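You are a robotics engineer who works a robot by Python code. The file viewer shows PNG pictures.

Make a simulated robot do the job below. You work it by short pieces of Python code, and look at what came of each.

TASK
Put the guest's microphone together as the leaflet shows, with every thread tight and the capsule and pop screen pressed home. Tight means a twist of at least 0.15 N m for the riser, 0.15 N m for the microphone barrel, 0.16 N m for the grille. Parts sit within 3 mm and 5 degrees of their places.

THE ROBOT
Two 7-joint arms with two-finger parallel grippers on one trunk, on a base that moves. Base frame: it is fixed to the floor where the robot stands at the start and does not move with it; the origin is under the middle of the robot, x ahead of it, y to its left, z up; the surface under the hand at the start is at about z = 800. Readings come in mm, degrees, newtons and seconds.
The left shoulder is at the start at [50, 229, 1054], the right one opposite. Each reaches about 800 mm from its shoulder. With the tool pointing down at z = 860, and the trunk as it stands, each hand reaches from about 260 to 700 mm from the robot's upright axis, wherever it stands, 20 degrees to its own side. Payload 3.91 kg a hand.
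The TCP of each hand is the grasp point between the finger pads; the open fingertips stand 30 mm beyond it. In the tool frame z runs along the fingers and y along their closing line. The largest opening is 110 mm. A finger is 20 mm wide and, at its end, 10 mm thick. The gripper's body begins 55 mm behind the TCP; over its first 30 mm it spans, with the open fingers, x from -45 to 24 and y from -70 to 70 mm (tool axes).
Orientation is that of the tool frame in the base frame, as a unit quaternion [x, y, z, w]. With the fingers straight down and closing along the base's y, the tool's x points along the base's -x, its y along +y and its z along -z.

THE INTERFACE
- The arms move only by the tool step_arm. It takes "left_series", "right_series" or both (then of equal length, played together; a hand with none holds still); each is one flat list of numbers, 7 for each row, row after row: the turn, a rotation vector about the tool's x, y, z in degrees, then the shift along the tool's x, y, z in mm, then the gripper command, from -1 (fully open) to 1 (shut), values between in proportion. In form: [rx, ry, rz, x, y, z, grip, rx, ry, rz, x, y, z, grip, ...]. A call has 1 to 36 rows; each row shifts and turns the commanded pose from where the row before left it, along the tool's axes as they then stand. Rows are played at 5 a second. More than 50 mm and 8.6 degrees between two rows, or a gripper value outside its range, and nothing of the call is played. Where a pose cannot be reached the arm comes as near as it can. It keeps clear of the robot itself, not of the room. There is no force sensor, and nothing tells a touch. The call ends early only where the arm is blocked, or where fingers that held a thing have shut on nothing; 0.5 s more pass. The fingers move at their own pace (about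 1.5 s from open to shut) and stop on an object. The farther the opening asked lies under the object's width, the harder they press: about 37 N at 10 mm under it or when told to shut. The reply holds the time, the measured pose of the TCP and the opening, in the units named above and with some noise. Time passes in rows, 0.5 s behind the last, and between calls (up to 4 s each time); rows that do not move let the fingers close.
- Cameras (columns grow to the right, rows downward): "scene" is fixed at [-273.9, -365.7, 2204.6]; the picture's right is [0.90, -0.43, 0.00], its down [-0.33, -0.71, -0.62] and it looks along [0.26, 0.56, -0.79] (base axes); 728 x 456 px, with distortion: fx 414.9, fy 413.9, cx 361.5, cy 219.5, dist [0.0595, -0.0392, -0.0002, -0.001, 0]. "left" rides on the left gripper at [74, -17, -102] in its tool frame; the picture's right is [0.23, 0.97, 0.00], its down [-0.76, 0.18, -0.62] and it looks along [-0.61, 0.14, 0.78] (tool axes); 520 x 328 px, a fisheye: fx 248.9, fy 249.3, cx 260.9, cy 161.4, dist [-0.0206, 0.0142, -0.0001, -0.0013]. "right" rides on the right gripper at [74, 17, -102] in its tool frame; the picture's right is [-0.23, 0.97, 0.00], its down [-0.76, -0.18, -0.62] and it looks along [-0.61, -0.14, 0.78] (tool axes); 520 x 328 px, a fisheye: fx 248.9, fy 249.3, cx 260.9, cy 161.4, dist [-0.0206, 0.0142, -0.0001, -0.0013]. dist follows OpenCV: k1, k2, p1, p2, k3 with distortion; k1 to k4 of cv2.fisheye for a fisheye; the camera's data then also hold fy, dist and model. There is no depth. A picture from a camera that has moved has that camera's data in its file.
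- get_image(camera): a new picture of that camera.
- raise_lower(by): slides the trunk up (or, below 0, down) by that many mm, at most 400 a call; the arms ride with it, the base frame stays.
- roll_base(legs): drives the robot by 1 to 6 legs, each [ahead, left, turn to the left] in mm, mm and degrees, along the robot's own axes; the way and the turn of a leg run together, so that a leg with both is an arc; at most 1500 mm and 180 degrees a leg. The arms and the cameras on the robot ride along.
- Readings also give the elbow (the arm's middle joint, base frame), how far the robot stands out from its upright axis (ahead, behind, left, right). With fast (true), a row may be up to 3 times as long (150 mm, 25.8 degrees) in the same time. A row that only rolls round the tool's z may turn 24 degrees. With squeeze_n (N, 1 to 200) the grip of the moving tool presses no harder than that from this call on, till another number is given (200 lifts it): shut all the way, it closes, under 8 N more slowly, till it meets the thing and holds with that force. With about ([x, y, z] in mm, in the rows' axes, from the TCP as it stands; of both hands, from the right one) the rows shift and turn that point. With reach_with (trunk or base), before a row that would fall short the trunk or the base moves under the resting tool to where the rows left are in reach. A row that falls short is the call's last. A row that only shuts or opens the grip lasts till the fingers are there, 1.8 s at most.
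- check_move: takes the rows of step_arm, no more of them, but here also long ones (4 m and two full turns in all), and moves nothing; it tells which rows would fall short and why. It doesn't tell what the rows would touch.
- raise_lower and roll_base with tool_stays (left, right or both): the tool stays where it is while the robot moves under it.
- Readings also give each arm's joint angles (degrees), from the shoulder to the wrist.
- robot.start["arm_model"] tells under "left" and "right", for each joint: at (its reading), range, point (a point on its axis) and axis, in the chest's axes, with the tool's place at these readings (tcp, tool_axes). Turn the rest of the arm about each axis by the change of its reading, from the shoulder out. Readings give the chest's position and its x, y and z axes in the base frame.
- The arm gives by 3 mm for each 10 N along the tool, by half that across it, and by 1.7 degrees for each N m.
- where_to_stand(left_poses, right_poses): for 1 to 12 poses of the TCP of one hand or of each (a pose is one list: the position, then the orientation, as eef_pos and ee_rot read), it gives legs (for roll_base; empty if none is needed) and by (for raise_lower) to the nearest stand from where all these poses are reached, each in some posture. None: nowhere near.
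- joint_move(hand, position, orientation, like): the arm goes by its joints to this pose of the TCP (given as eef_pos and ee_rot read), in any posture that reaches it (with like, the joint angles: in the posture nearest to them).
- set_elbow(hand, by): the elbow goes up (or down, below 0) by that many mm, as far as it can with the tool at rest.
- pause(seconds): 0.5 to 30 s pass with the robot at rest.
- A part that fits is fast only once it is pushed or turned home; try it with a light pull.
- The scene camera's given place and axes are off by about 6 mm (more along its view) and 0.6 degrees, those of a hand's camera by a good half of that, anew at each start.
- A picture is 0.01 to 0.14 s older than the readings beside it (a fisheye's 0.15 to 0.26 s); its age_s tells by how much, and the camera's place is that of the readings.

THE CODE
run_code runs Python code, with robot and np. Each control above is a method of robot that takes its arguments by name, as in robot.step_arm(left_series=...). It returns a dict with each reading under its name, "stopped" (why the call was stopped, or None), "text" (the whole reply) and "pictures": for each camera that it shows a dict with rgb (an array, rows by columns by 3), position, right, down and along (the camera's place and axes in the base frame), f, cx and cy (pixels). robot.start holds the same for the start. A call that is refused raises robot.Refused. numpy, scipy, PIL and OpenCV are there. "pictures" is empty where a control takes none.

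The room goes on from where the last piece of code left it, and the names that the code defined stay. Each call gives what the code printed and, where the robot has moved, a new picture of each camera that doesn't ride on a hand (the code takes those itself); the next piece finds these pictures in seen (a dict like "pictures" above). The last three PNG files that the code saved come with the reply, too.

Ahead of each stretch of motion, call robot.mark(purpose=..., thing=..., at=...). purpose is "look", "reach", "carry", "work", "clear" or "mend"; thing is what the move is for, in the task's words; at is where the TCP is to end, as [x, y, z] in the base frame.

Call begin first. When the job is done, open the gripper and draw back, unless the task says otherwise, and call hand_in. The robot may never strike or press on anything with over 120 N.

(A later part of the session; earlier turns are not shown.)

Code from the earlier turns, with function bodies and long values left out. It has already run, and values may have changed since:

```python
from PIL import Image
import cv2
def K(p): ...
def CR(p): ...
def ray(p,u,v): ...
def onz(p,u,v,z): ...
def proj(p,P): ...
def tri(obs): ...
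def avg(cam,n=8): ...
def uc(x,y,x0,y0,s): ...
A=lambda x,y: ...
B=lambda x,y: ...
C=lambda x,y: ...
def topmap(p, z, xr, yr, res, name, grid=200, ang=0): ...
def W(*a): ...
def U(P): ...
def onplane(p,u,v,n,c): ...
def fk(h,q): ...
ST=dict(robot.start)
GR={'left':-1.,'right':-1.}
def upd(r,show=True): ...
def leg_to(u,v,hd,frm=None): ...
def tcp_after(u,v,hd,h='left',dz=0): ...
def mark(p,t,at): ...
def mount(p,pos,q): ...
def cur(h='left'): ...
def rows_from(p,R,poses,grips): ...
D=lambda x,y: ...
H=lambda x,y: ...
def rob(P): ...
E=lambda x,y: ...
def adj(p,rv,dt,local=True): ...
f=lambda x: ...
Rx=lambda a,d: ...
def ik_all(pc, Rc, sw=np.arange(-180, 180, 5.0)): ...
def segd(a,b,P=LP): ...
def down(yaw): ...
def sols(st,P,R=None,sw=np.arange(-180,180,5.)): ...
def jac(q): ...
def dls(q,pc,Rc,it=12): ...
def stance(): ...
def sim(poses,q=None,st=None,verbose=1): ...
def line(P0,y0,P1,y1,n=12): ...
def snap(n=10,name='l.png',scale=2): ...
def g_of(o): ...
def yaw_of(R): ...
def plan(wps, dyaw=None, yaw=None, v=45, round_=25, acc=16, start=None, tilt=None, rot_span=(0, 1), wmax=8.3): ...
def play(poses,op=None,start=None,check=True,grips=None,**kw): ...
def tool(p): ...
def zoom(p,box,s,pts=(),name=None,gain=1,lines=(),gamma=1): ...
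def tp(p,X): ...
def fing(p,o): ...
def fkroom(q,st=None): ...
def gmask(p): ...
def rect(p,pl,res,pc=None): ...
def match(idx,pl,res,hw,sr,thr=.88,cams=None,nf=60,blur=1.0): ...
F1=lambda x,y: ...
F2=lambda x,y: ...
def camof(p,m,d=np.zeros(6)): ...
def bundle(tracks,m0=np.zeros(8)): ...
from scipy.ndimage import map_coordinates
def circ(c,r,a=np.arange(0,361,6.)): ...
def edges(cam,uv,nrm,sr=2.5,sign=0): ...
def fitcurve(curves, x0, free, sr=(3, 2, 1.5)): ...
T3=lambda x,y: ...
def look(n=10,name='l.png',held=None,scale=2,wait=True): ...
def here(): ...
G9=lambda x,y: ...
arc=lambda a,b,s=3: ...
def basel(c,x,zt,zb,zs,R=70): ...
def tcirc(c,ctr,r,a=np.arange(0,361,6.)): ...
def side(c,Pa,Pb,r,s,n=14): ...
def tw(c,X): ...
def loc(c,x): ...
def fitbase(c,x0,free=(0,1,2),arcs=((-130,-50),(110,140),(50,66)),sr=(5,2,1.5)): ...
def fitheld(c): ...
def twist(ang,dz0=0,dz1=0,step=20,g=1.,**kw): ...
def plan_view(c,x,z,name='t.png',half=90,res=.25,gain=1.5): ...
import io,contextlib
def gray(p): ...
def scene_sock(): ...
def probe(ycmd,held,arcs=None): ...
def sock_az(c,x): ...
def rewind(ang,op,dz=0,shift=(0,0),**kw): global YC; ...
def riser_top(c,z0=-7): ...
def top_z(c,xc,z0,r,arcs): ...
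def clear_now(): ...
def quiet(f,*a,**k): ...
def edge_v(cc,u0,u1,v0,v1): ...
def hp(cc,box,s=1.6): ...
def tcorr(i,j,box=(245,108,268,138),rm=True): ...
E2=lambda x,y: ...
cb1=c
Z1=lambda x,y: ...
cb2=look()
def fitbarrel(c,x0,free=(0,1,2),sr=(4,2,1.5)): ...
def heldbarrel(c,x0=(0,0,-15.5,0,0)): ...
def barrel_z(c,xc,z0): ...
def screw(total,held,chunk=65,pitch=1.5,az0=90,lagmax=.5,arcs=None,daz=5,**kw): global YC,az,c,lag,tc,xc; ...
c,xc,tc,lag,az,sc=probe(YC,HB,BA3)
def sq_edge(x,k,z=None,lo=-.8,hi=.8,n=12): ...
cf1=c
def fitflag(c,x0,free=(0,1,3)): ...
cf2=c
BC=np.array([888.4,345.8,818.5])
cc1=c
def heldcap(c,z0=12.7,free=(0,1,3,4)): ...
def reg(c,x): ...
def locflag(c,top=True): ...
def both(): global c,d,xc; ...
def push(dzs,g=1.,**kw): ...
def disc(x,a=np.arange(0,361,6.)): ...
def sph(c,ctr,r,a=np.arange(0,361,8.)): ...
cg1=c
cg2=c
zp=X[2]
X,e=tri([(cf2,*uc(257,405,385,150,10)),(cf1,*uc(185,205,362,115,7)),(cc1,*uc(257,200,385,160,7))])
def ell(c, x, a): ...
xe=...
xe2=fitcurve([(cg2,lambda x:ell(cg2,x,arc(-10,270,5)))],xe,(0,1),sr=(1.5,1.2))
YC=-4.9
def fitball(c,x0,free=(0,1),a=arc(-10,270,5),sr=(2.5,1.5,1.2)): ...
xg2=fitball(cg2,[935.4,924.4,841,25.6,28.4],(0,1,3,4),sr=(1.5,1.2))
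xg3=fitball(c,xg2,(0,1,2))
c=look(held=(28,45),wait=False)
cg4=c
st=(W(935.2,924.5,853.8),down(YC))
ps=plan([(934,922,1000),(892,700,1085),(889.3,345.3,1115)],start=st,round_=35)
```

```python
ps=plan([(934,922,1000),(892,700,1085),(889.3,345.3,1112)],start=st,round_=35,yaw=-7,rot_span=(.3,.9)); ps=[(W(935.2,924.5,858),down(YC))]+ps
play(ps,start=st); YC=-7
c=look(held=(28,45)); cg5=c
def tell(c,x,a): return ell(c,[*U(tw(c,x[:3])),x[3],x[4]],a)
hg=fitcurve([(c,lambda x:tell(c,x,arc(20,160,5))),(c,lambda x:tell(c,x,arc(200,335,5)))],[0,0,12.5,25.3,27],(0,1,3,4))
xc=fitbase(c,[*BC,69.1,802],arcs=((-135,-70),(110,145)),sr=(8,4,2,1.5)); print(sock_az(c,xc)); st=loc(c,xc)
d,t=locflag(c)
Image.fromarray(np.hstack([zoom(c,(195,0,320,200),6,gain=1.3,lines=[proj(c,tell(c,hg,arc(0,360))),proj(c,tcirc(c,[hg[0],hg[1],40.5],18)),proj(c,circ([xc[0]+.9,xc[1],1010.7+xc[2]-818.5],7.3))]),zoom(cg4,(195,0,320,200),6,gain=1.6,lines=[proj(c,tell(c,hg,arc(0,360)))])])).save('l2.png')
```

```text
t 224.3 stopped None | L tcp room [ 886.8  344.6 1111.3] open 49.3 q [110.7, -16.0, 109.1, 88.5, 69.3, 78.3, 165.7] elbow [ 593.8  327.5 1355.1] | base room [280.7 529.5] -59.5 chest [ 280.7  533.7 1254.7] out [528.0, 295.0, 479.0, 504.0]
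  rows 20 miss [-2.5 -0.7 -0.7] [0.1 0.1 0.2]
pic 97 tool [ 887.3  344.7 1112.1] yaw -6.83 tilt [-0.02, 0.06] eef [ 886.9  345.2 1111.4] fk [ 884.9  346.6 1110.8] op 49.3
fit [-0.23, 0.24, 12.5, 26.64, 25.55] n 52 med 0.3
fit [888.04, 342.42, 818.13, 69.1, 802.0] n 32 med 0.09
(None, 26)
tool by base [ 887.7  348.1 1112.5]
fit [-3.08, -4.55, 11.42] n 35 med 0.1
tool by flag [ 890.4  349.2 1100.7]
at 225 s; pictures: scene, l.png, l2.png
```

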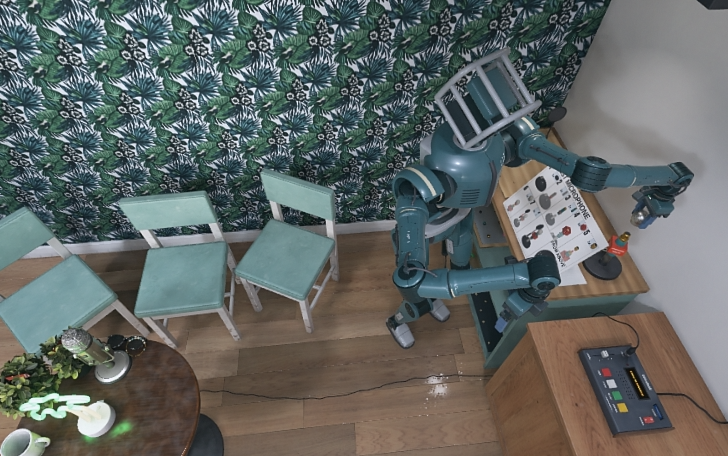

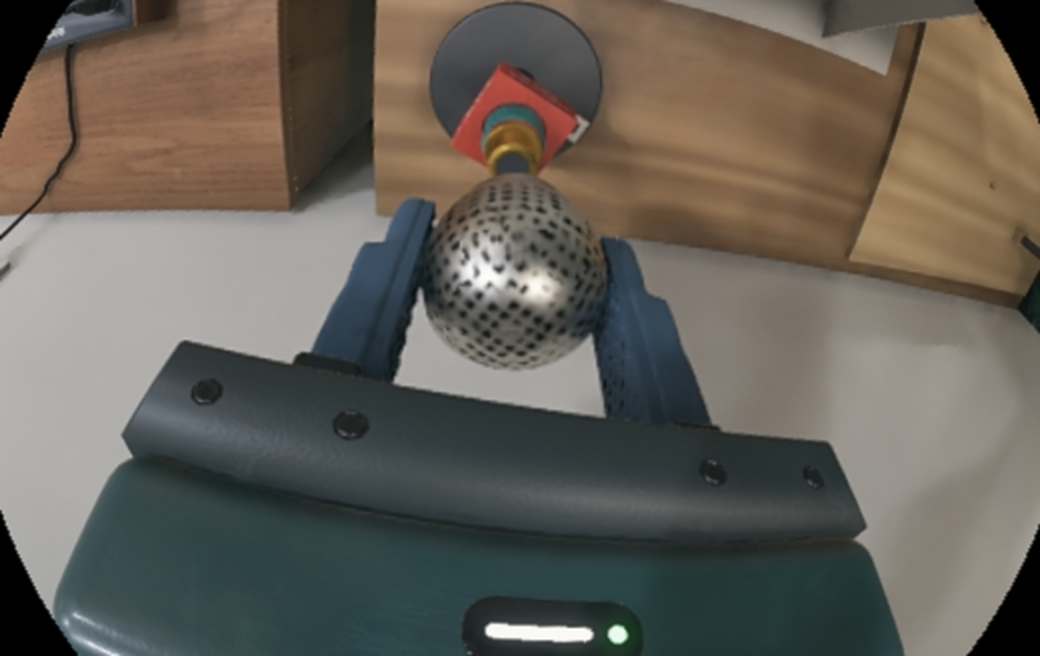

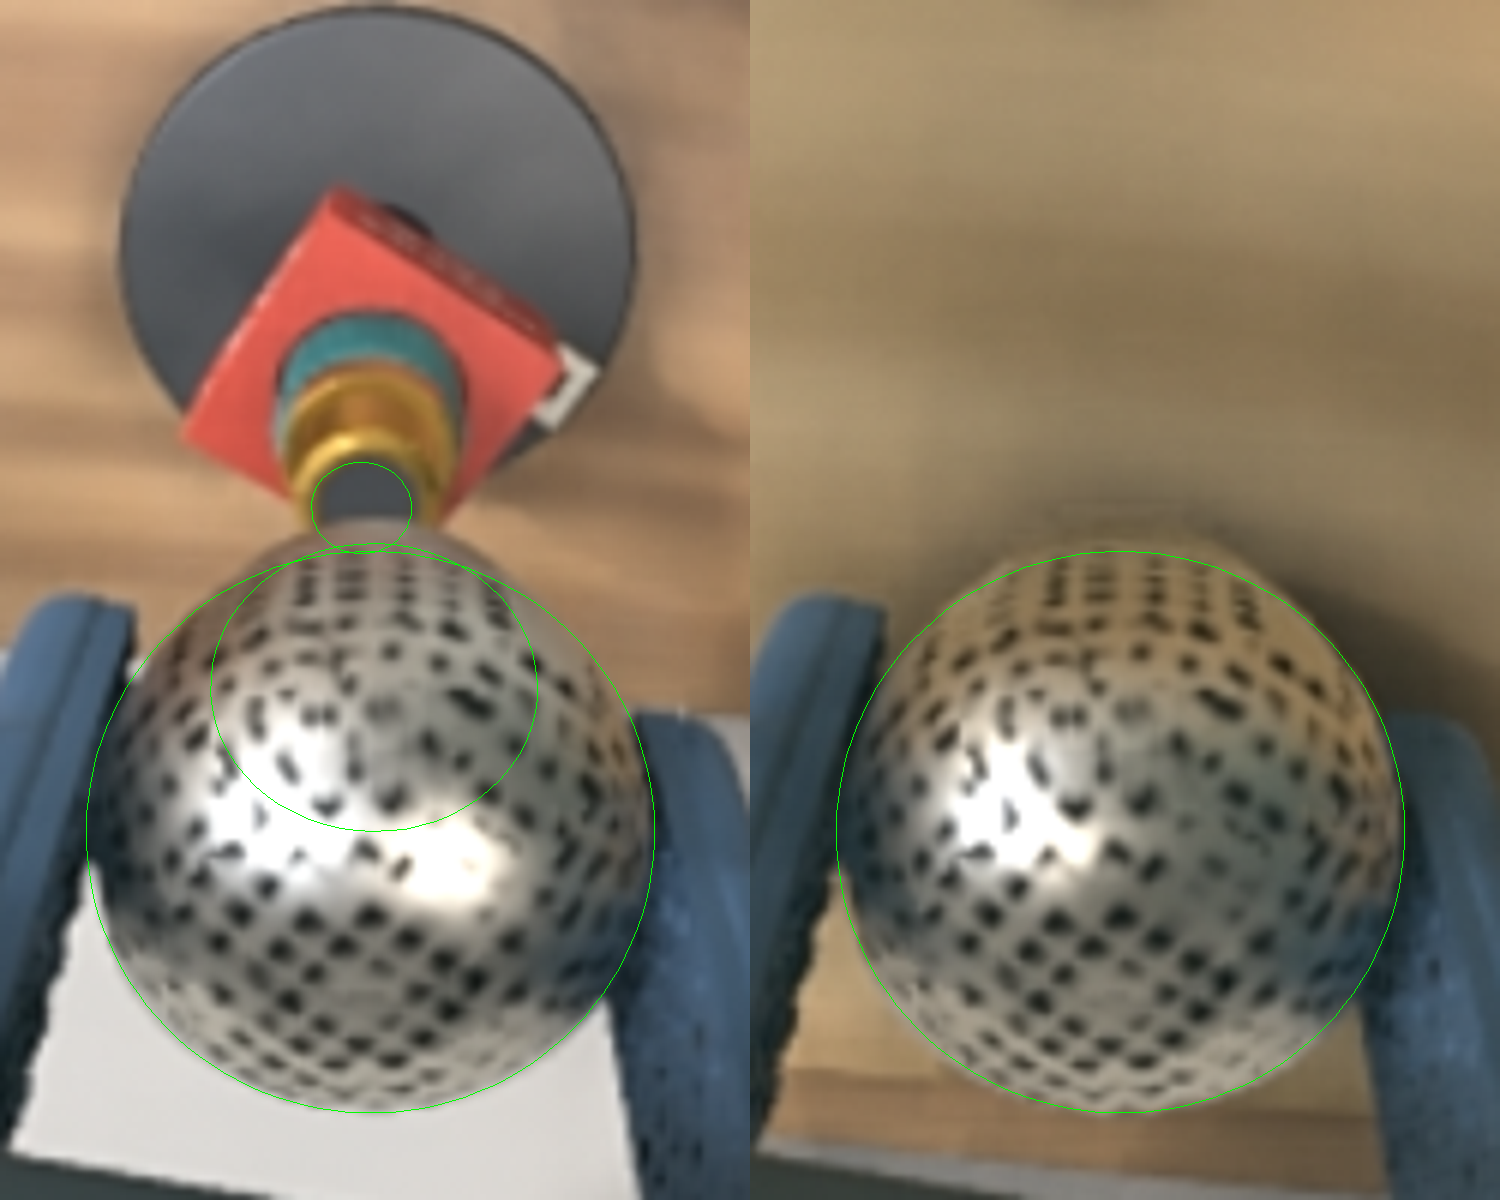

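```python
ims=[]
for q,bx in((cf2,(380,150,455,235)),(cf1,(362,110,437,195)),(cc1,(385,155,460,240))):
    xs_=fitcurve([(q,lambda x:sph(q,x,25.6,arc(100,215,6))),(q,lambda x:sph(q,x,25.6,arc(-15,20,6)))],[936.3,924.6,841],(0,1),sr=(2,1.5))
    ims.append(zoom(q,bx,7,gain=1.6,lines=[proj(q,sph(q,xs_,25.6))]+[proj(q,circ([*xs_[:2],813.3],r,arc(50,240))) for r in (18,20)]))
xk=fitcurve([(c,lambda x:tcirc(c,[x[0],x[1],40.3],x[2],arc(-45,20,4)))],[.5,0,20],(1,2))
xk2=fitcurve([(c,lambda x:tcirc(c,[x[0],x[1],40.3],x[2],arc(-45,20,4)))],[1.5,0,19],(0,1))
Image.fromarray(np.hstack(ims)).save('l2.png')
xcap=fitcurve([(c,lambda x:circ(x[:3],7.3,6+arc(85,275,8)))],[xc[0]+.9,xc[1],1010.7+xc[2]-818.5],(0,1)); print('capsule',xcap-xc[:3]+BC)
```

```text
fit [940.72, 923.61, 841.0] n 22 med 0.35
fit [938.1, 924.47, 841.0] n 22 med 0.4
fit [941.34, 923.85, 841.0] n 24 med 0.26
fit [0.5, 0.12, 20.06] n 16 med 0.1
fit [1.58, -0.09, 19.0] n 17 med 0.1
fit [887.06, 342.27, 1010.33] n 24 med 0.15
capsule [ 887.4  345.6 1010.7]
at 225 s; pictures: l2.png
```

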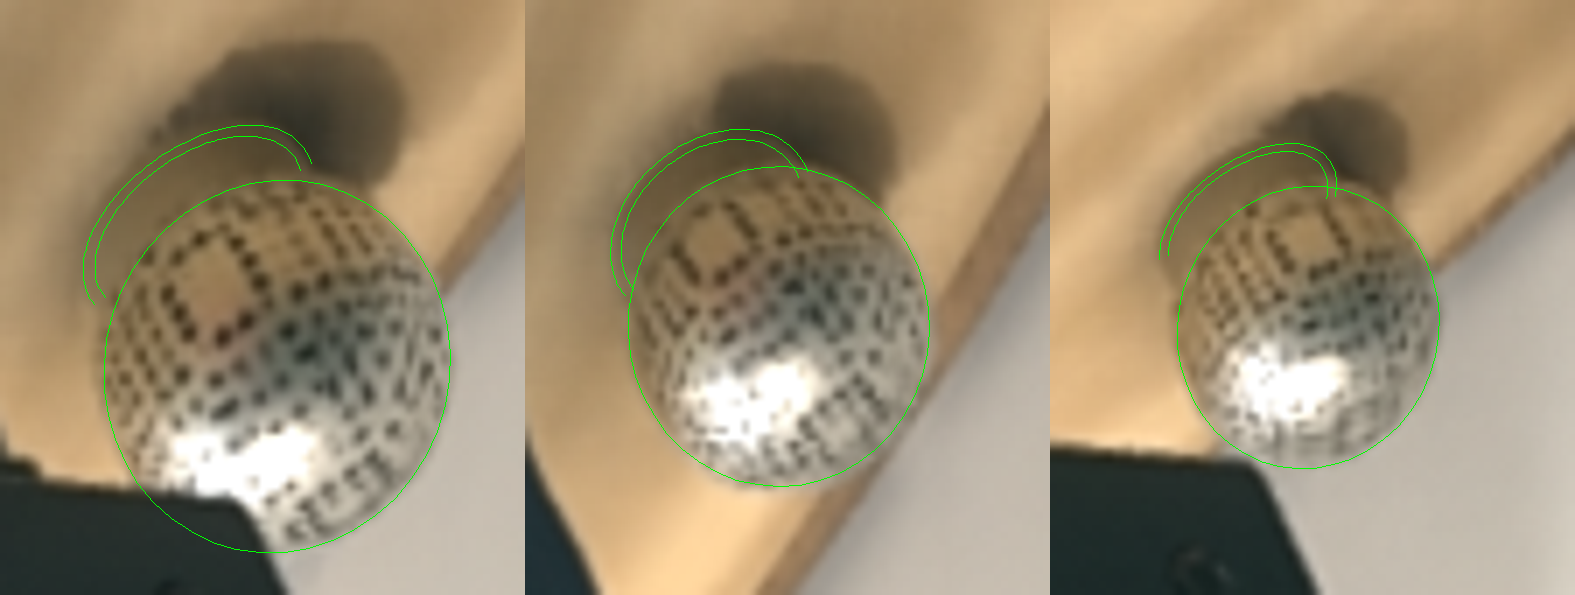

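```python
GA=((-135,-70),(110,145)); HG=(28,45); tgt=np.array([889.7,345.7])
def locb(arcs=GA,held=HG):
    global c,xc
    c=look(held=held); xc=quiet(fitbase,c,[*BC,69.1,802],arcs=arcs,sr=(8,4,2,1.5)); return U(loc(c,xc)[0])
st=(st[0],down(-6.85)); YC=-6.85
ps=plan([(*tgt,1070),(*tgt,1055)],start=st,v=20,acc=8,round_=6); play(ps,start=st)
t=locb(); assert np.hypot(*(t[:2]-tgt))<3
st=(W(t),down(YC)); ps=[(W(*tgt,z),down(YC)) for z in (t[2]-3,1046,1039,1034,1032)]; play(ps,start=st)
t=locb()
zoom(c,(195,0,320,200),6,gain=1.3,name='l2.png')
```

```text
t 226.1 stopped None | L tcp room [ 890.3  342.1 1054.2] open 49.3 q [105.0, -14.8, 111.9, 87.7, 74.2, 73.3, 165.0] elbow [ 601.6  320.5 1328.2] | base room [280.8 529.5] -59.5 chest [ 280.8  533.7 1254.7] out [532.0, 295.0, 481.0, 503.0]
  rows 5 miss [ 0.6 -3.6 -0.8] [-0.   0.1  0. ]
pic 98 tool [ 890.8  342.2 1056.9] yaw -6.78 tilt [0.01, -0.01] eef [ 890.2  342.1 1054.6] fk [ 889.2  343.5 1055.3] op 49.3
tool by base [ 891.4  344.3 1057.3]
t 228.0 stopped None | L tcp room [ 888.1  343.2 1029.7] open 49.3 q [103.5, -14.3, 114.5, 88.3, 75.4, 70.0, 164.2] elbow [ 603.4  318.1 1319.2] | base room [280.7 529.5] -59.5 chest [ 280.7  533.8 1254.5] out [529.0, 295.0, 479.0, 503.0]
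  rows 5 miss [-1.6 -2.5 -2.3] [-0.   0.1  0. ]
pic 99 tool [ 888.3  342.9 1029.7] yaw -6.74 tilt [-0.05, -0.05] eef [ 887.9  343.3 1029.6] fk [ 886.2  344.9 1029.1] op 49.3
tool by base [ 888.6  346.4 1030.9]
at 228 s; pictures: scene, l.png, l2.png
```

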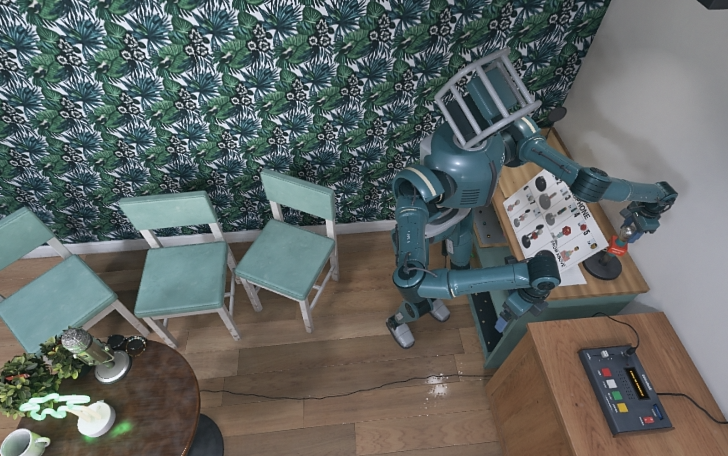

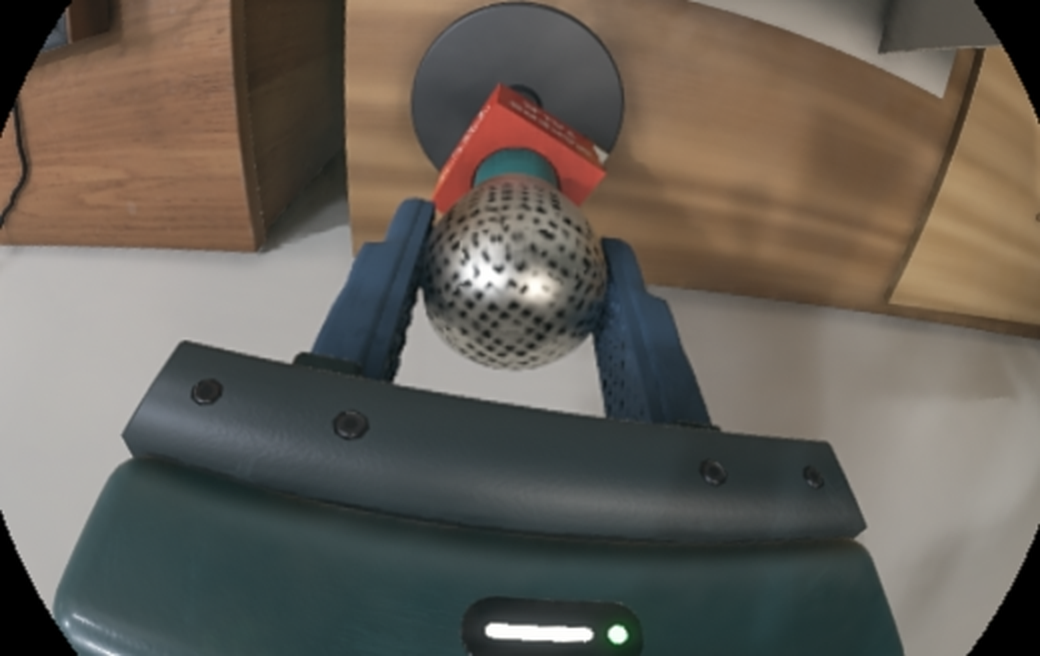

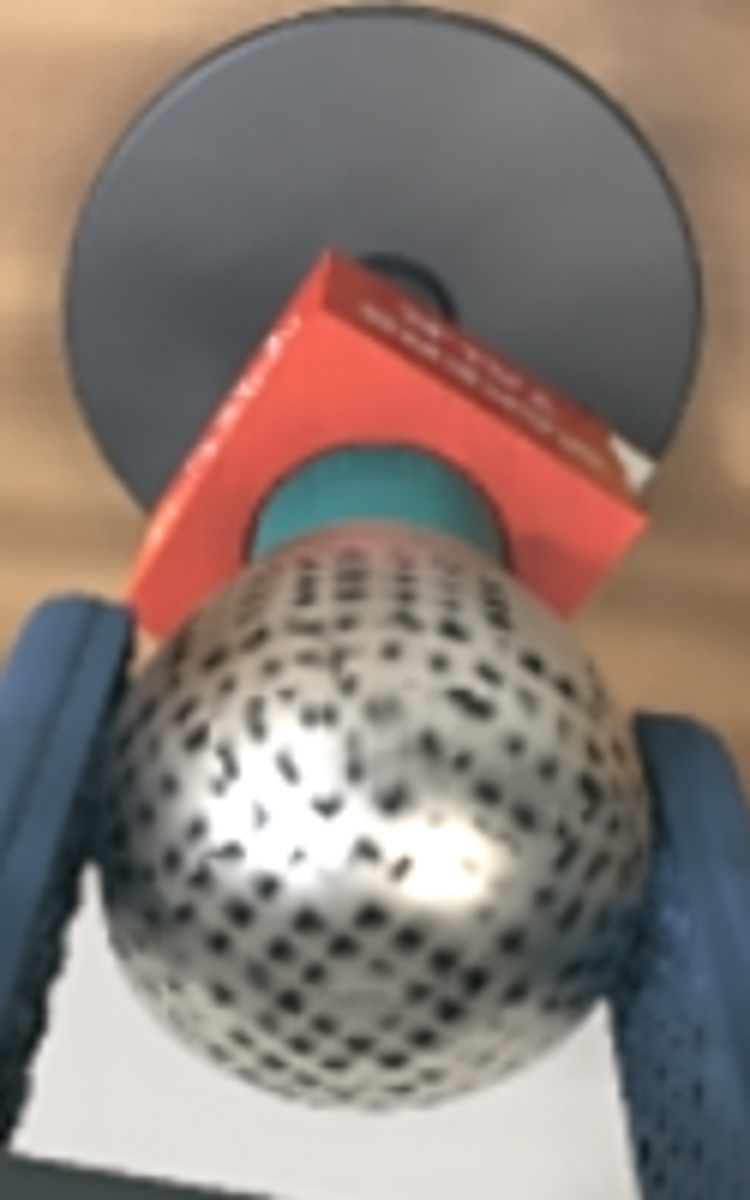

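```python
cg6=c
st=(W(t),down(YC)); tg=np.array([889.4,345.9]); ps=[(W(*tg,z),down(YC)) for z in (1030,1027.5,1025,1022.7)]; play(ps,start=st)
t=locb(); cg7=c
def pat(a,b,box=(235,145,280,180)):
    f=lambda q:(lambda g:(cv2.GaussianBlur(g,(0,0),.7)-cv2.GaussianBlur(g,(0,0),3)))(np.log(gray(q)+5))
    A_=f(a)[box[1]:box[3],box[0]:box[2]]; M=np.array([[1,0,box[0]],[0,1,box[1]]],'float32')
    try:
        cc_,M=cv2.findTransformECC(A_,f(b),M,cv2.MOTION_EUCLIDEAN,(3,60,1e-5),None,1); ctr=np.array([(box[2]-box[0])/2,(box[3]-box[1])/2,1])
        return round(cc_,2),(M@ctr-ctr[:2]-box[:2]).round(2).tolist(),round(float(np.degrees(np.arcsin(M[1,0]))),1)
    except Exception as e: return 'nomatch'
print(pat(cg5,cg6),pat(cg6,cg7))
zoom(c,(195,0,320,200),6,gain=1.3,name='l2.png')
```

```text
t 229.5 stopped None | L tcp room [ 888.2  343.  1022.9] open 49.3 q [102.5, -14.0, 114.7, 87.5, 75.9, 69.5, 164.5] elbow [ 608.7  318.6 1311.2] | base room [280.8 529.5] -59.5 chest [ 282.5  534.3 1254.5] out [531.0, 295.0, 480.0, 503.0]
  rows 4 miss [-1.2 -2.9  0.2] [0.2 0.  0. ]
pic 100 tool [ 889.6  343.7 1022. ] yaw -6.69 tilt [0.19, 0.02] eef [ 888.2  342.9 1022.9] fk [ 889.8  345.1 1021.5] op 49.3
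tool by base [ 890.4  346.1 1023.4]
(1.0, [-0.02, -0.02], -0.0) (1.0, [0.02, -0.11], 0.0)
at 230 s; pictures: scene, l.png, l2.png
```

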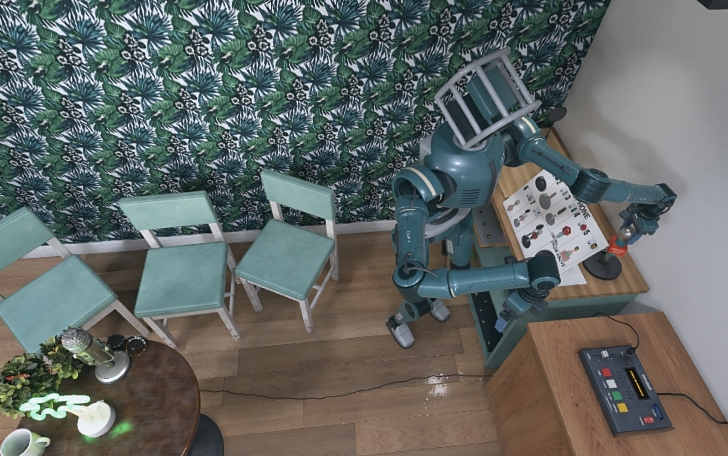

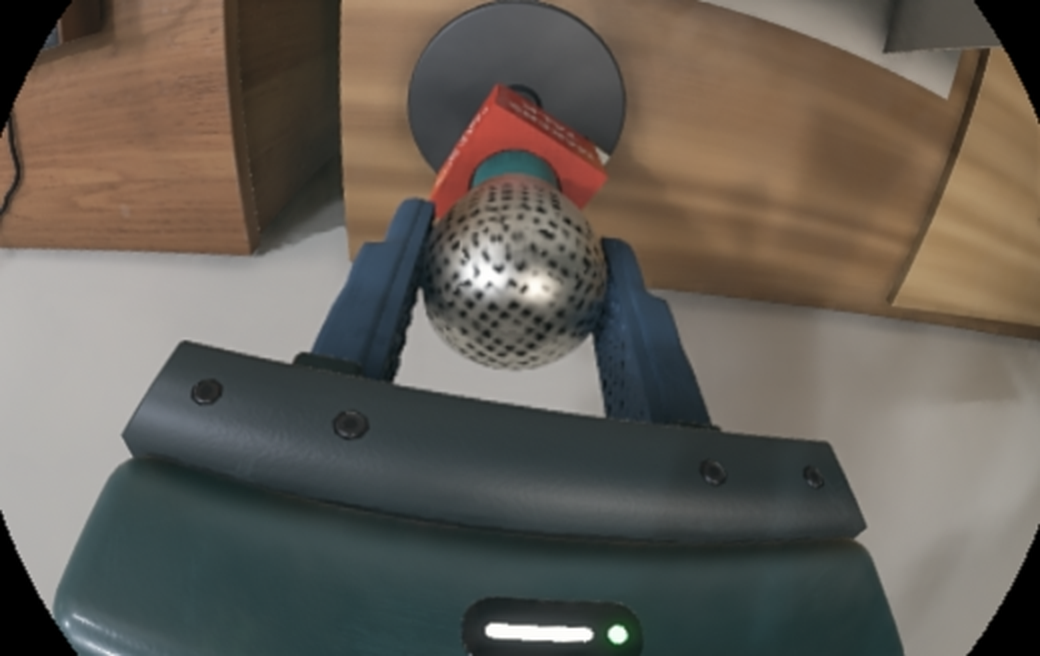

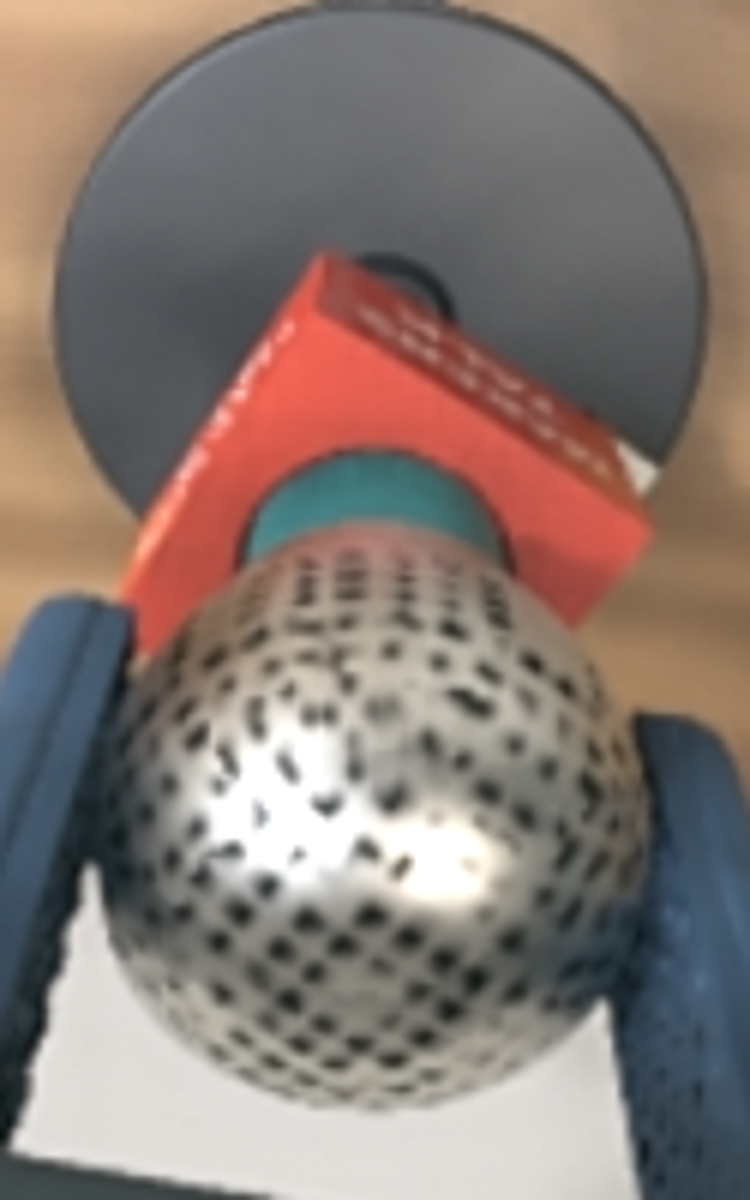

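```python
def flag_yaw(c,x):
    r=c['rgb']; red=((r[...,0]>1.55*r[...,1])&(r[...,0]>1.6*r[...,2])&(r[...,1]<1.35*r[...,2])).astype(float); cam=yaw_of(c['tool'][1])+193
    sc=[]; ys=np.arange(-72.5,17.5,.5)
    for y in ys:
        s=0
        for k in range(4):
            if abs((y+90*k-cam+180)%360-180)>135: continue
            for h,sg in((23.7,1),(26.7,-1)):
                facing=np.cos(np.radians(y+90*k-cam))*76>25
                uv=proj(c,sq_edge([x[0]+.5,x[1],x[2]-818.5+(916 if facing else 955.5),y,h],k,None,-.85,.85,10)); s+=sg*map_coordinates(red,uv.T[::-1],order=1).sum()
        sc.append(s)
    return float(ys[int(np.argmax(sc))])
print(flag_yaw(c,xc))
def gtwist(a,ecc,dz0=0,dz1=0,step=20,**kw):
    global YC
    n=int(np.ceil((a-16)/step)); rows=[float(x) for x in [0,0,8,0,0,dz0,1]+[0,0,(a-16)/n,0,0,0,1]*n+[0,0,8,0,0,dz1,1]]
    r=upd(robot.step_arm(left_series=rows,about=[float(ecc[0]),float(ecc[1]),0.],**kw),False); YC-=a
    if r['stopped']: print(r['text'])
    return r
def gprobe(ref):
    global c,xc,tc,lag
    with contextlib.redirect_stdout(io.StringIO()):
        c=look(n=5,held=HG,wait=False); xc=fitbase(c,[*BC,69.1,802],arcs=((-135,-80),(90,140)),sr=(8,4,2,1.5)); tc=U(loc(c,xc)[0])
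    R=c['tool'][1]; lag=((yaw_of(R)-YC+180)%360-180+(yaw_of(cur()[1])-YC+180)%360-180)/2; pm=pat(ref,c); fy=flag_yaw(c,xc)
    print('yaw',round(YC,1),'lag',round(lag,2),'tool',tc,'eef',c['eef'],'base',xc[:2],'pat',pm,'flag',fy,'sock',sock_az(c,xc)[0],'q7',ST['left_joint angles'][6],'op',ST['left_opening'])
    return pm=='nomatch' or pm[0]<.6 or abs(pm[2])>3 or abs(fy+29)>5 or lag>.35
mark('work','grille',W(889,345.5,1019))
YC=-6.7
for i in range(6):
    try: r=gtwist(55,(1.5,0),dz0=2 if i==0 else .1,dz1=.1,squeeze_n=14)
    except robot.Refused as e: print('refused',e); break
    if gprobe(cg7) or r['stopped']: print('halt'); break
```

```text
-28.0
yaw -61.7 lag -0.06 tool [ 889.9  344.4 1022.8] eef [ 890.2  342.6 1022.4] base [887.3 344.2] pat (0.98, [0.02, 0.2], -0.0) flag -30.0 sock 59.5 q7 110.4 op 49.1
yaw -116.7 lag -0.32 tool [ 887.6  343.6 1022.8] eef [ 888.   343.3 1021.4] base [890.6 345.8] pat (0.96, [0.02, 0.18], 0.0) flag -33.5 sock 59.0 q7 56.7 op 49.1
yaw -171.7 lag -0.34 tool [ 887.   344.5 1022.4] eef [ 887.9  343.4 1021.6] base [890.7 345. ] pat (0.95, [-0.01, -0.14], -0.0) flag -31.5 sock 59.0 q7 4.4 op 49.1
yaw -226.7 lag -0.18 tool [ 885.3  346.6 1021.9] eef [ 886.3  344.3 1020.9] base [890.5 344.3] pat (0.95, [-0.01, -0.08], -0.2) flag -29.0 sock 62.5 q7 -50.1 op 49.1
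yaw -281.7 lag 0.09 tool [ 887.2  347.5 1021.9] eef [ 888.4  344.9 1021.8] base [889.8 343.3] pat (0.97, [-0.07, -0.03], -0.2) flag -30.5 sock None q7 -105.7 op 49.1
yaw -336.7 lag -0.33 tool [ 889.3  347.  1022.6] eef [ 889.4  345.3 1021.3] base [888.7 343.9] pat (0.98, [-0.1, 0.18], -0.3) flag -33.0 sock None q7 -157.5 op 49.1
at 237 s; pictures: scene, l.png
```

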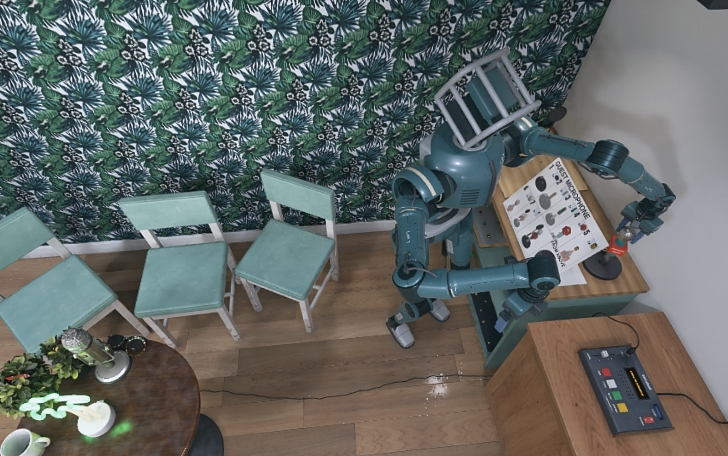

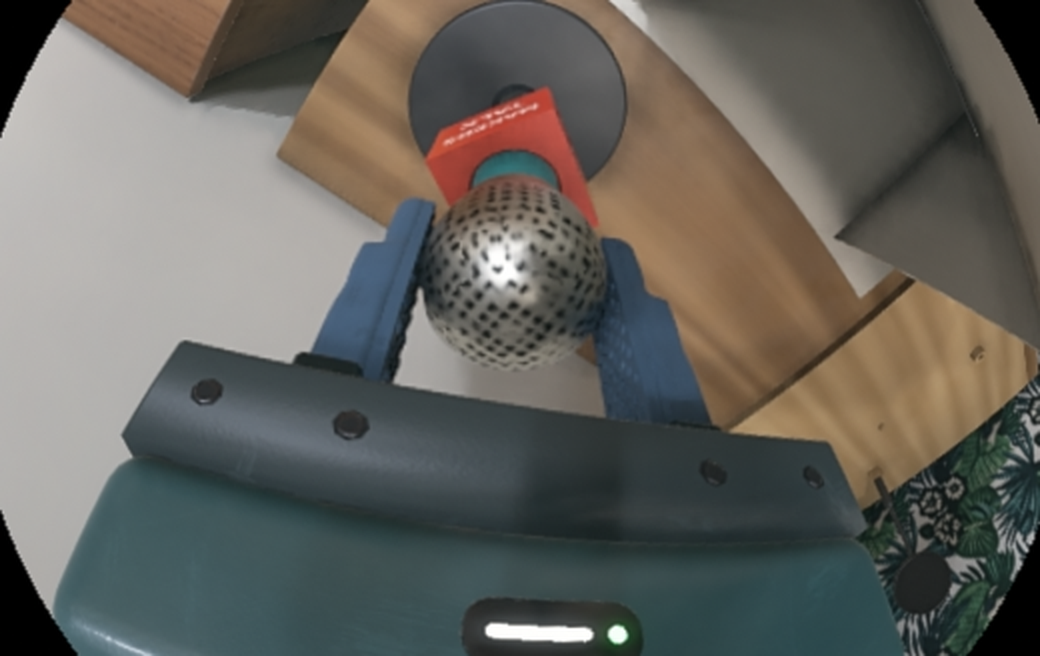

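```python
def rewind_open(ang,op,dW=np.zeros(3)):
    global YC
    g=g_of(op); n=int(np.ceil((ang-16)/23.9)); s=down(YC).inv().apply(dW)
    rows=[float(x) for x in [0,0,0,0,0,0,g]+[0,0,-8,*s,g]+[0,0,-(ang-16)/n,0,0,0,g]*n+[0,0,-8,0,0,0,g]+[0,0,0,0,0,0,g]]
    t=robot.check_move(left_series=rows)['text']; assert 'every row' in t,t
    YC+=ang; GR['left']=g
    return upd(robot.step_arm(left_series=rows))
rewind_open(324,64,down(YC).apply([1.5,0,-2.5]))
c=look(held=HG,wait=False); xc=fitbase(c,[*BC,69.1,802],arcs=GA,sr=(8,4,2,1.5)); tc=U(loc(c,xc)[0]); print(flag_yaw(c,xc))
def ballin(c): return fitcurve([(c,lambda x:tell(c,x,arc(25,155,5))),(c,lambda x:tcirc(c,[x[0],x[1],x[2]+29.8],19,arc(-40,15,4)))],[.5,0,10.5,25.6,25.6],(0,1),sr=(4,2,1.5))
b0=ballin(cg7); b1=ballin(c)
Image.fromarray(np.hstack([zoom(q,(195,0,320,200),6,gain=1.3,lines=[proj(q,tell(q,b,arc(0,360)))]) for q,b in((cg7,b0),(c,b1))])).save('l2.png')
```

```text
t 240.8 stopped None | L tcp room [ 887.2  345.5 1019.3] open 64.3 q [97.4, -16.2, 108.0, 88.2, 82.1, 74.4, 156.9] elbow [ 599.7  311.3 1286.7] | base room [280.8 529.5] -59.5 chest [ 282.6  531.9 1256.2] out [527.0, 295.0, 482.0, 504.0]
pic 107 tool [ 888.   342.7 1021.8] yaw -12.91 tilt [0.05, -0.04] eef [ 887.2  345.5 1019.3] fk [ 888.1  343.3 1021.2] op 64.3
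fit [887.95, 341.24, 818.23, 69.1, 802.0] n 33 med 0.09
tool by base [ 888.5  347.3 1022.1]
-28.0
fit [1.46, 0.37, 10.5, 25.6, 25.6] n 37 med 0.37
fit [-0.74, 0.65, 10.5, 25.6, 25.6] n 32 med 0.48
at 241 s; pictures: scene, l.png, l2.png
```

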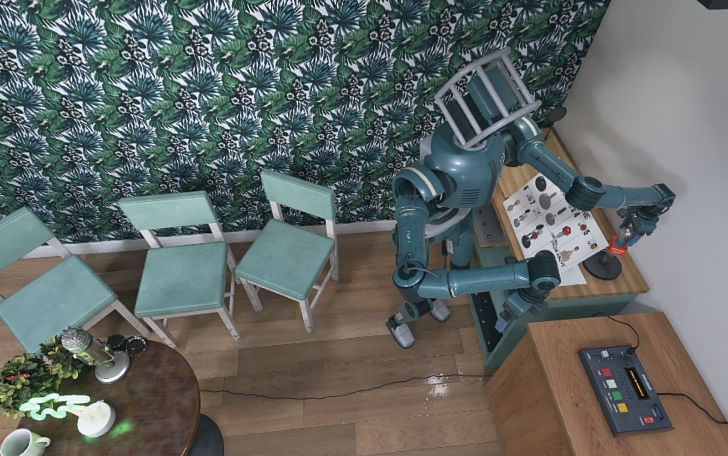

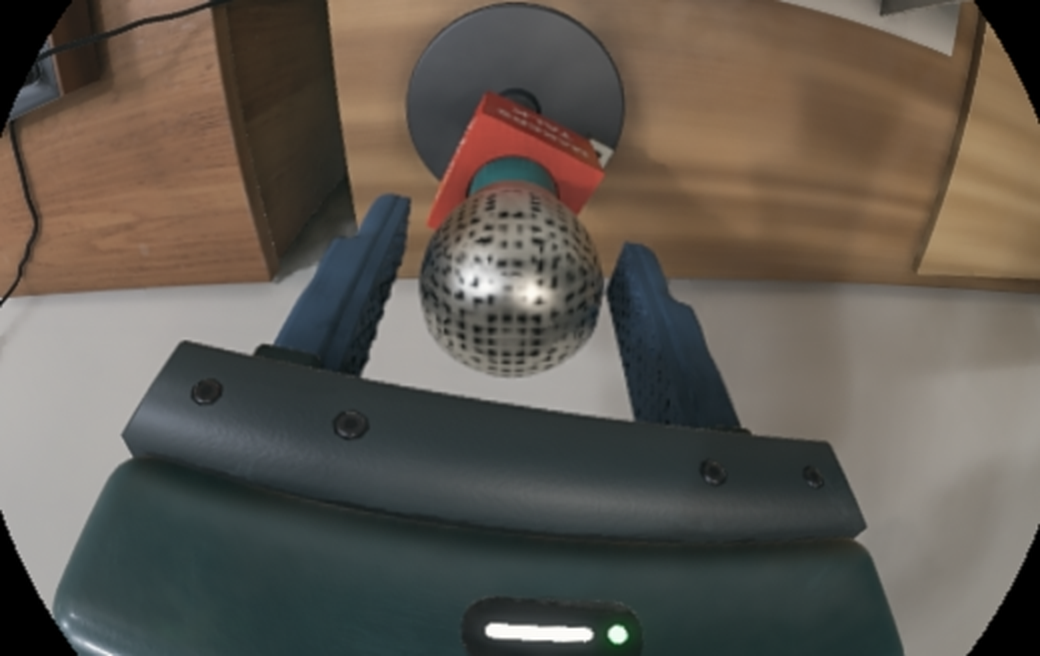

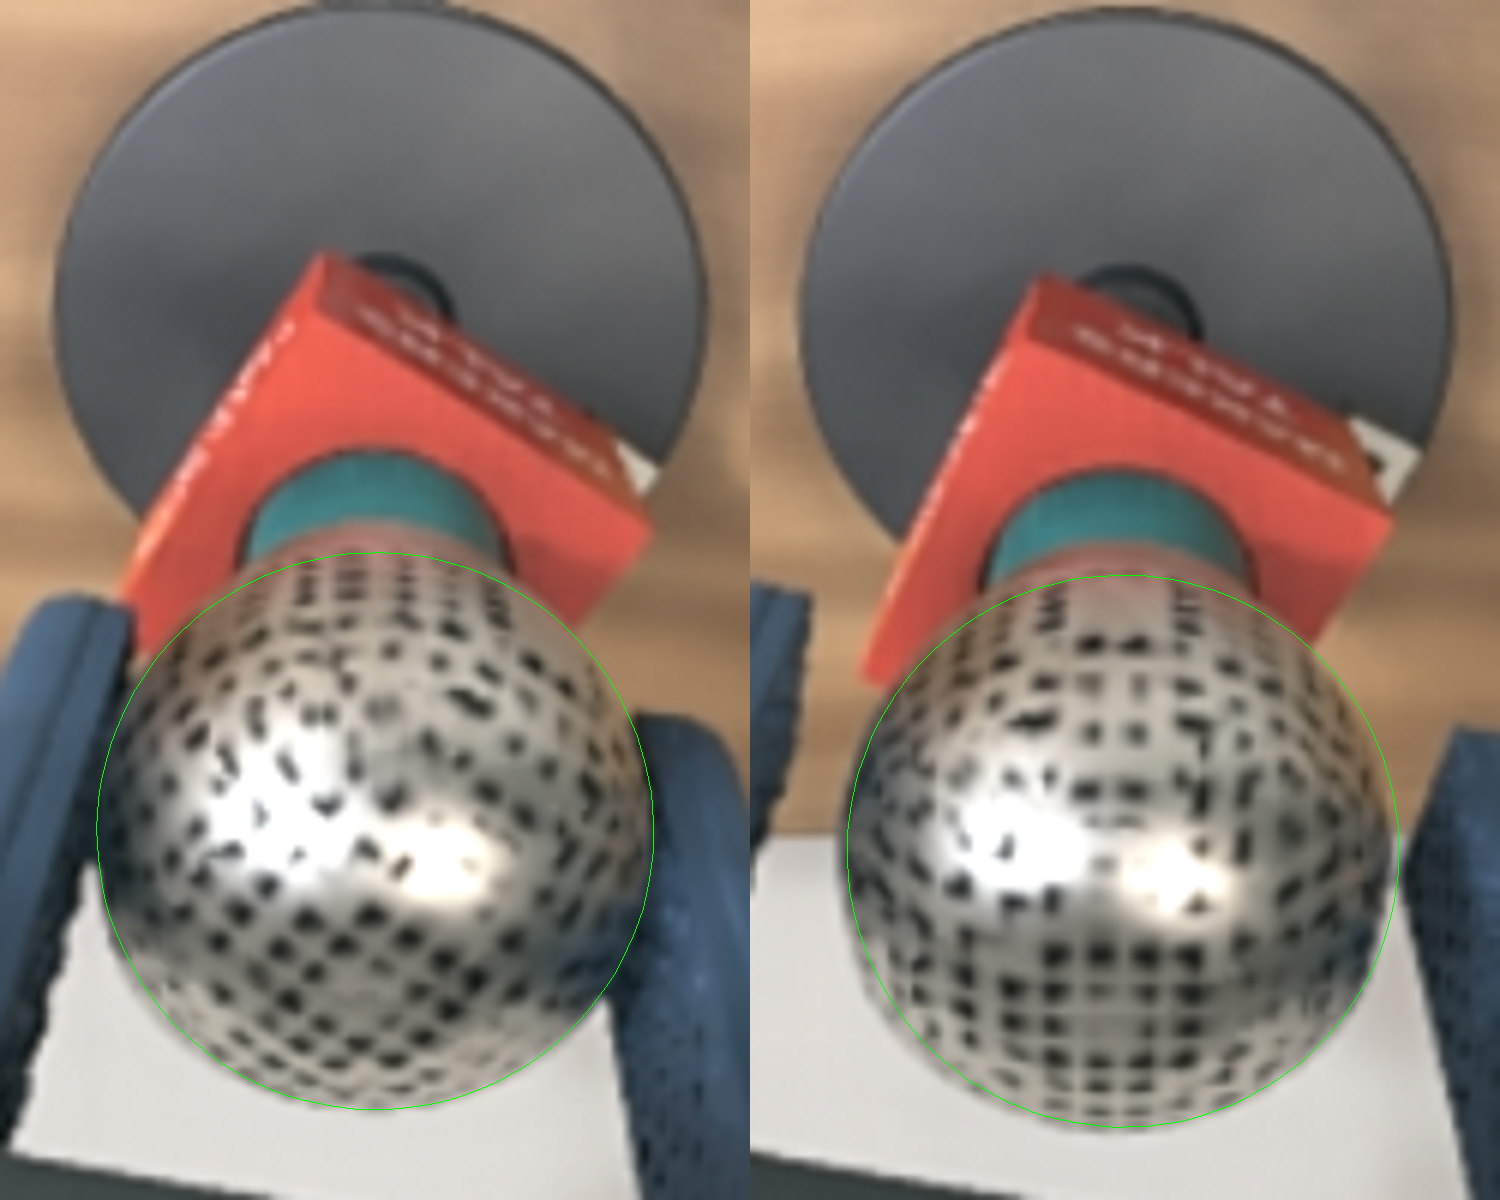

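```python
upd(robot.step_arm(left_series=[0,0,0,-.4,-.5,0,1],squeeze_n=14)); GR['left']=1.
c=look(held=HG,wait=False); ref=c; gprobe(ref)
def gstroke(total,chunk,ref,feed=.2):
    n=int(np.ceil(total/chunk))
    for i in range(n):
        r=gtwist(total/n,(0,0),dz0=1. if i==0 else feed/2,dz1=feed/2,step=23)
        global c,xc,tc,lag
        gprobe(ref); pm=pat(ref,c); fy=flag_yaw(c,xc)
        if pm=='nomatch' or pm[0]<.7 or abs(pm[2])>2.5 or abs(fy+31)>7 or lag>.35 or r['stopped']: print('halt'); return True
    return False
h=gstroke(324,54,ref)
```

```text
t 242.7 stopped None | L tcp room [ 887.4  345.4 1019.2] open 48.8 q [97.3, -16.2, 108.0, 88.1, 82.0, 74.5, 157.0] elbow [ 599.7  311.3 1286.7] | base room [280.8 529.5] -59.5 chest [ 282.7  532.4 1256.2] out [527.0, 295.0, 482.0, 503.0]
pic 108 tool [ 888.1  342.6 1021.7] yaw -12.92 tilt [0.1, -0.03] eef [ 887.4  345.4 1019.2] fk [ 887.7  343.8 1020.5] op 48.8
yaw -12.7 lag -0.26 tool [ 888.8  346.3 1021.7] eef [ 887.4  345.4 1019.2] base [887.7 342.1] pat (1.0, [0.0, 0.0], -0.0) flag -28.0 sock None q7 157.0 op 48.8
yaw -66.7 lag -0.64 tool [ 889.3  345.8 1021.1] eef [ 887.5  346.1 1019. ] base [887.6 344.6] pat (0.96, [-0.05, 0.24], -0.1) flag -30.0 sock 63.0 q7 102.4 op 48.8
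yaw -120.7 lag -0.5 tool [ 888.8  344.8 1021.1] eef [ 889.3  344.8 1018.5] base [888.2 345.9] pat (0.96, [-0.0, 0.04], -0.4) flag -27.0 sock 63.0 q7 49.3 op 48.8
yaw -174.7 lag -0.62 tool [ 887.4  344.3 1020.4] eef [ 889.8  343.4 1019.8] base [890.5 344.4] pat (0.93, [0.23, -2.55], -3.4) flag -29.5 sock 61.5 q7 -4.0 op 47.8
halt
at 248 s; pictures: scene, l.png
```

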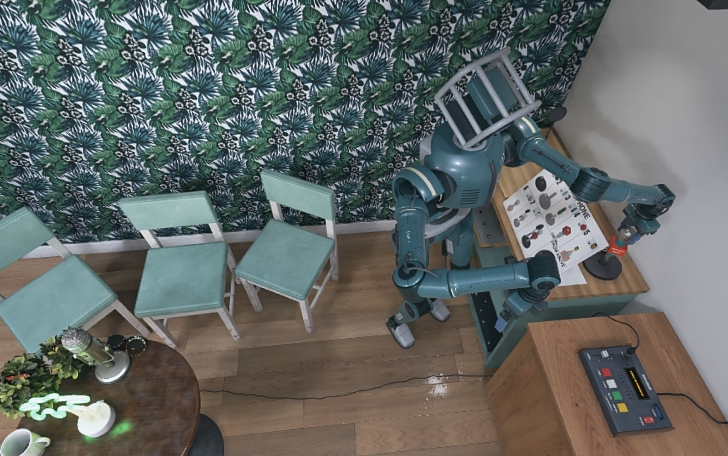

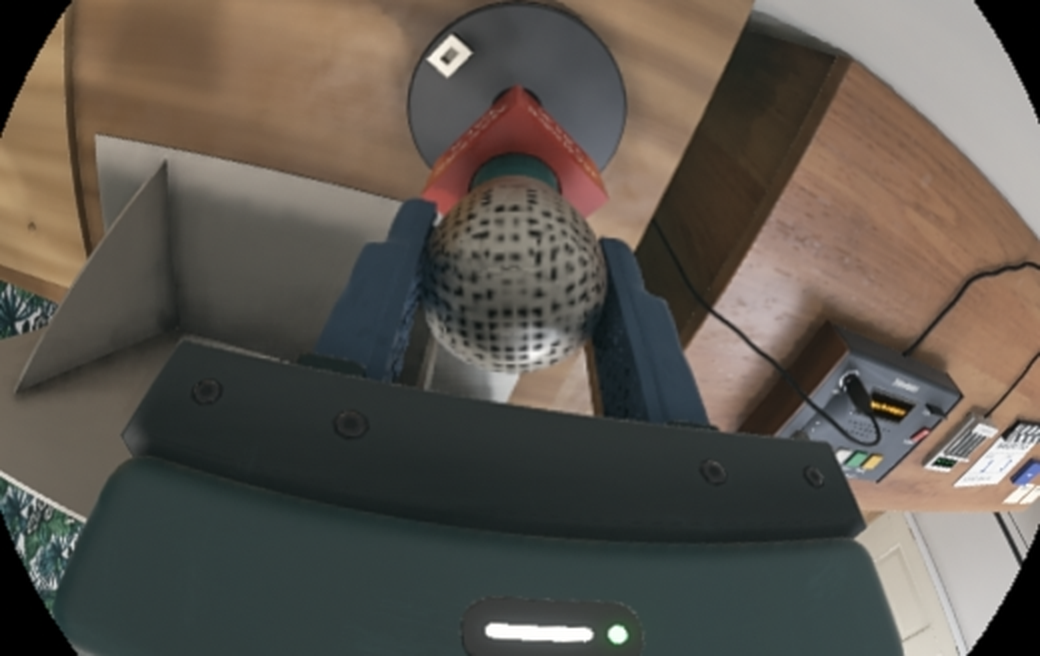

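```python
def gstroke(total,chunk,ref,feed=.2,ecc=(0,0),first=1.,lagmax=0.1,**kw):
    n=int(np.ceil(total/chunk))
    for i in range(n):
        r=gtwist(total/n,ecc,dz0=first if i==0 else feed/2,dz1=feed/2,step=23,**kw)
        gprobe(ref); pm=pat(ref,c); fy=flag_yaw(c,xc); ref=c
        if pm=='nomatch' or pm[0]<.7 or abs(pm[2])>4.5 or abs(fy+31)>7 or lag>lagmax or r['stopped']: print('halt'); return True
    return False
h=gstroke(162,54,c,ecc=(1.2,0),first=.1,squeeze_n=18)
```

```text
yaw -228.7 lag -0.53 tool [ 886.9  346.2 1020.5] eef [ 889.9  344.  1019.7] base [890.  343.8] pat (0.95, [-0.01, 0.09], 0.1) flag -29.5 sock 61.5 q7 -56.8 op 48.1
yaw -282.7 lag -0.4 tool [ 888.8  347.2 1020.8] eef [ 889.4  343.8 1019.7] base [889.6 343.8] pat (0.96, [0.02, 0.01], -0.0) flag -31.0 sock None q7 -108.9 op 48.1
yaw -336.7 lag -0.74 tool [ 889.8  346.8 1020.9] eef [ 889.9  343.5 1019.6] base [888.7 342.6] pat (0.98, [0.0, 0.07], -0.1) flag -29.5 sock None q7 -159.1 op 48.1
at 251 s; pictures: scene, l.png
```

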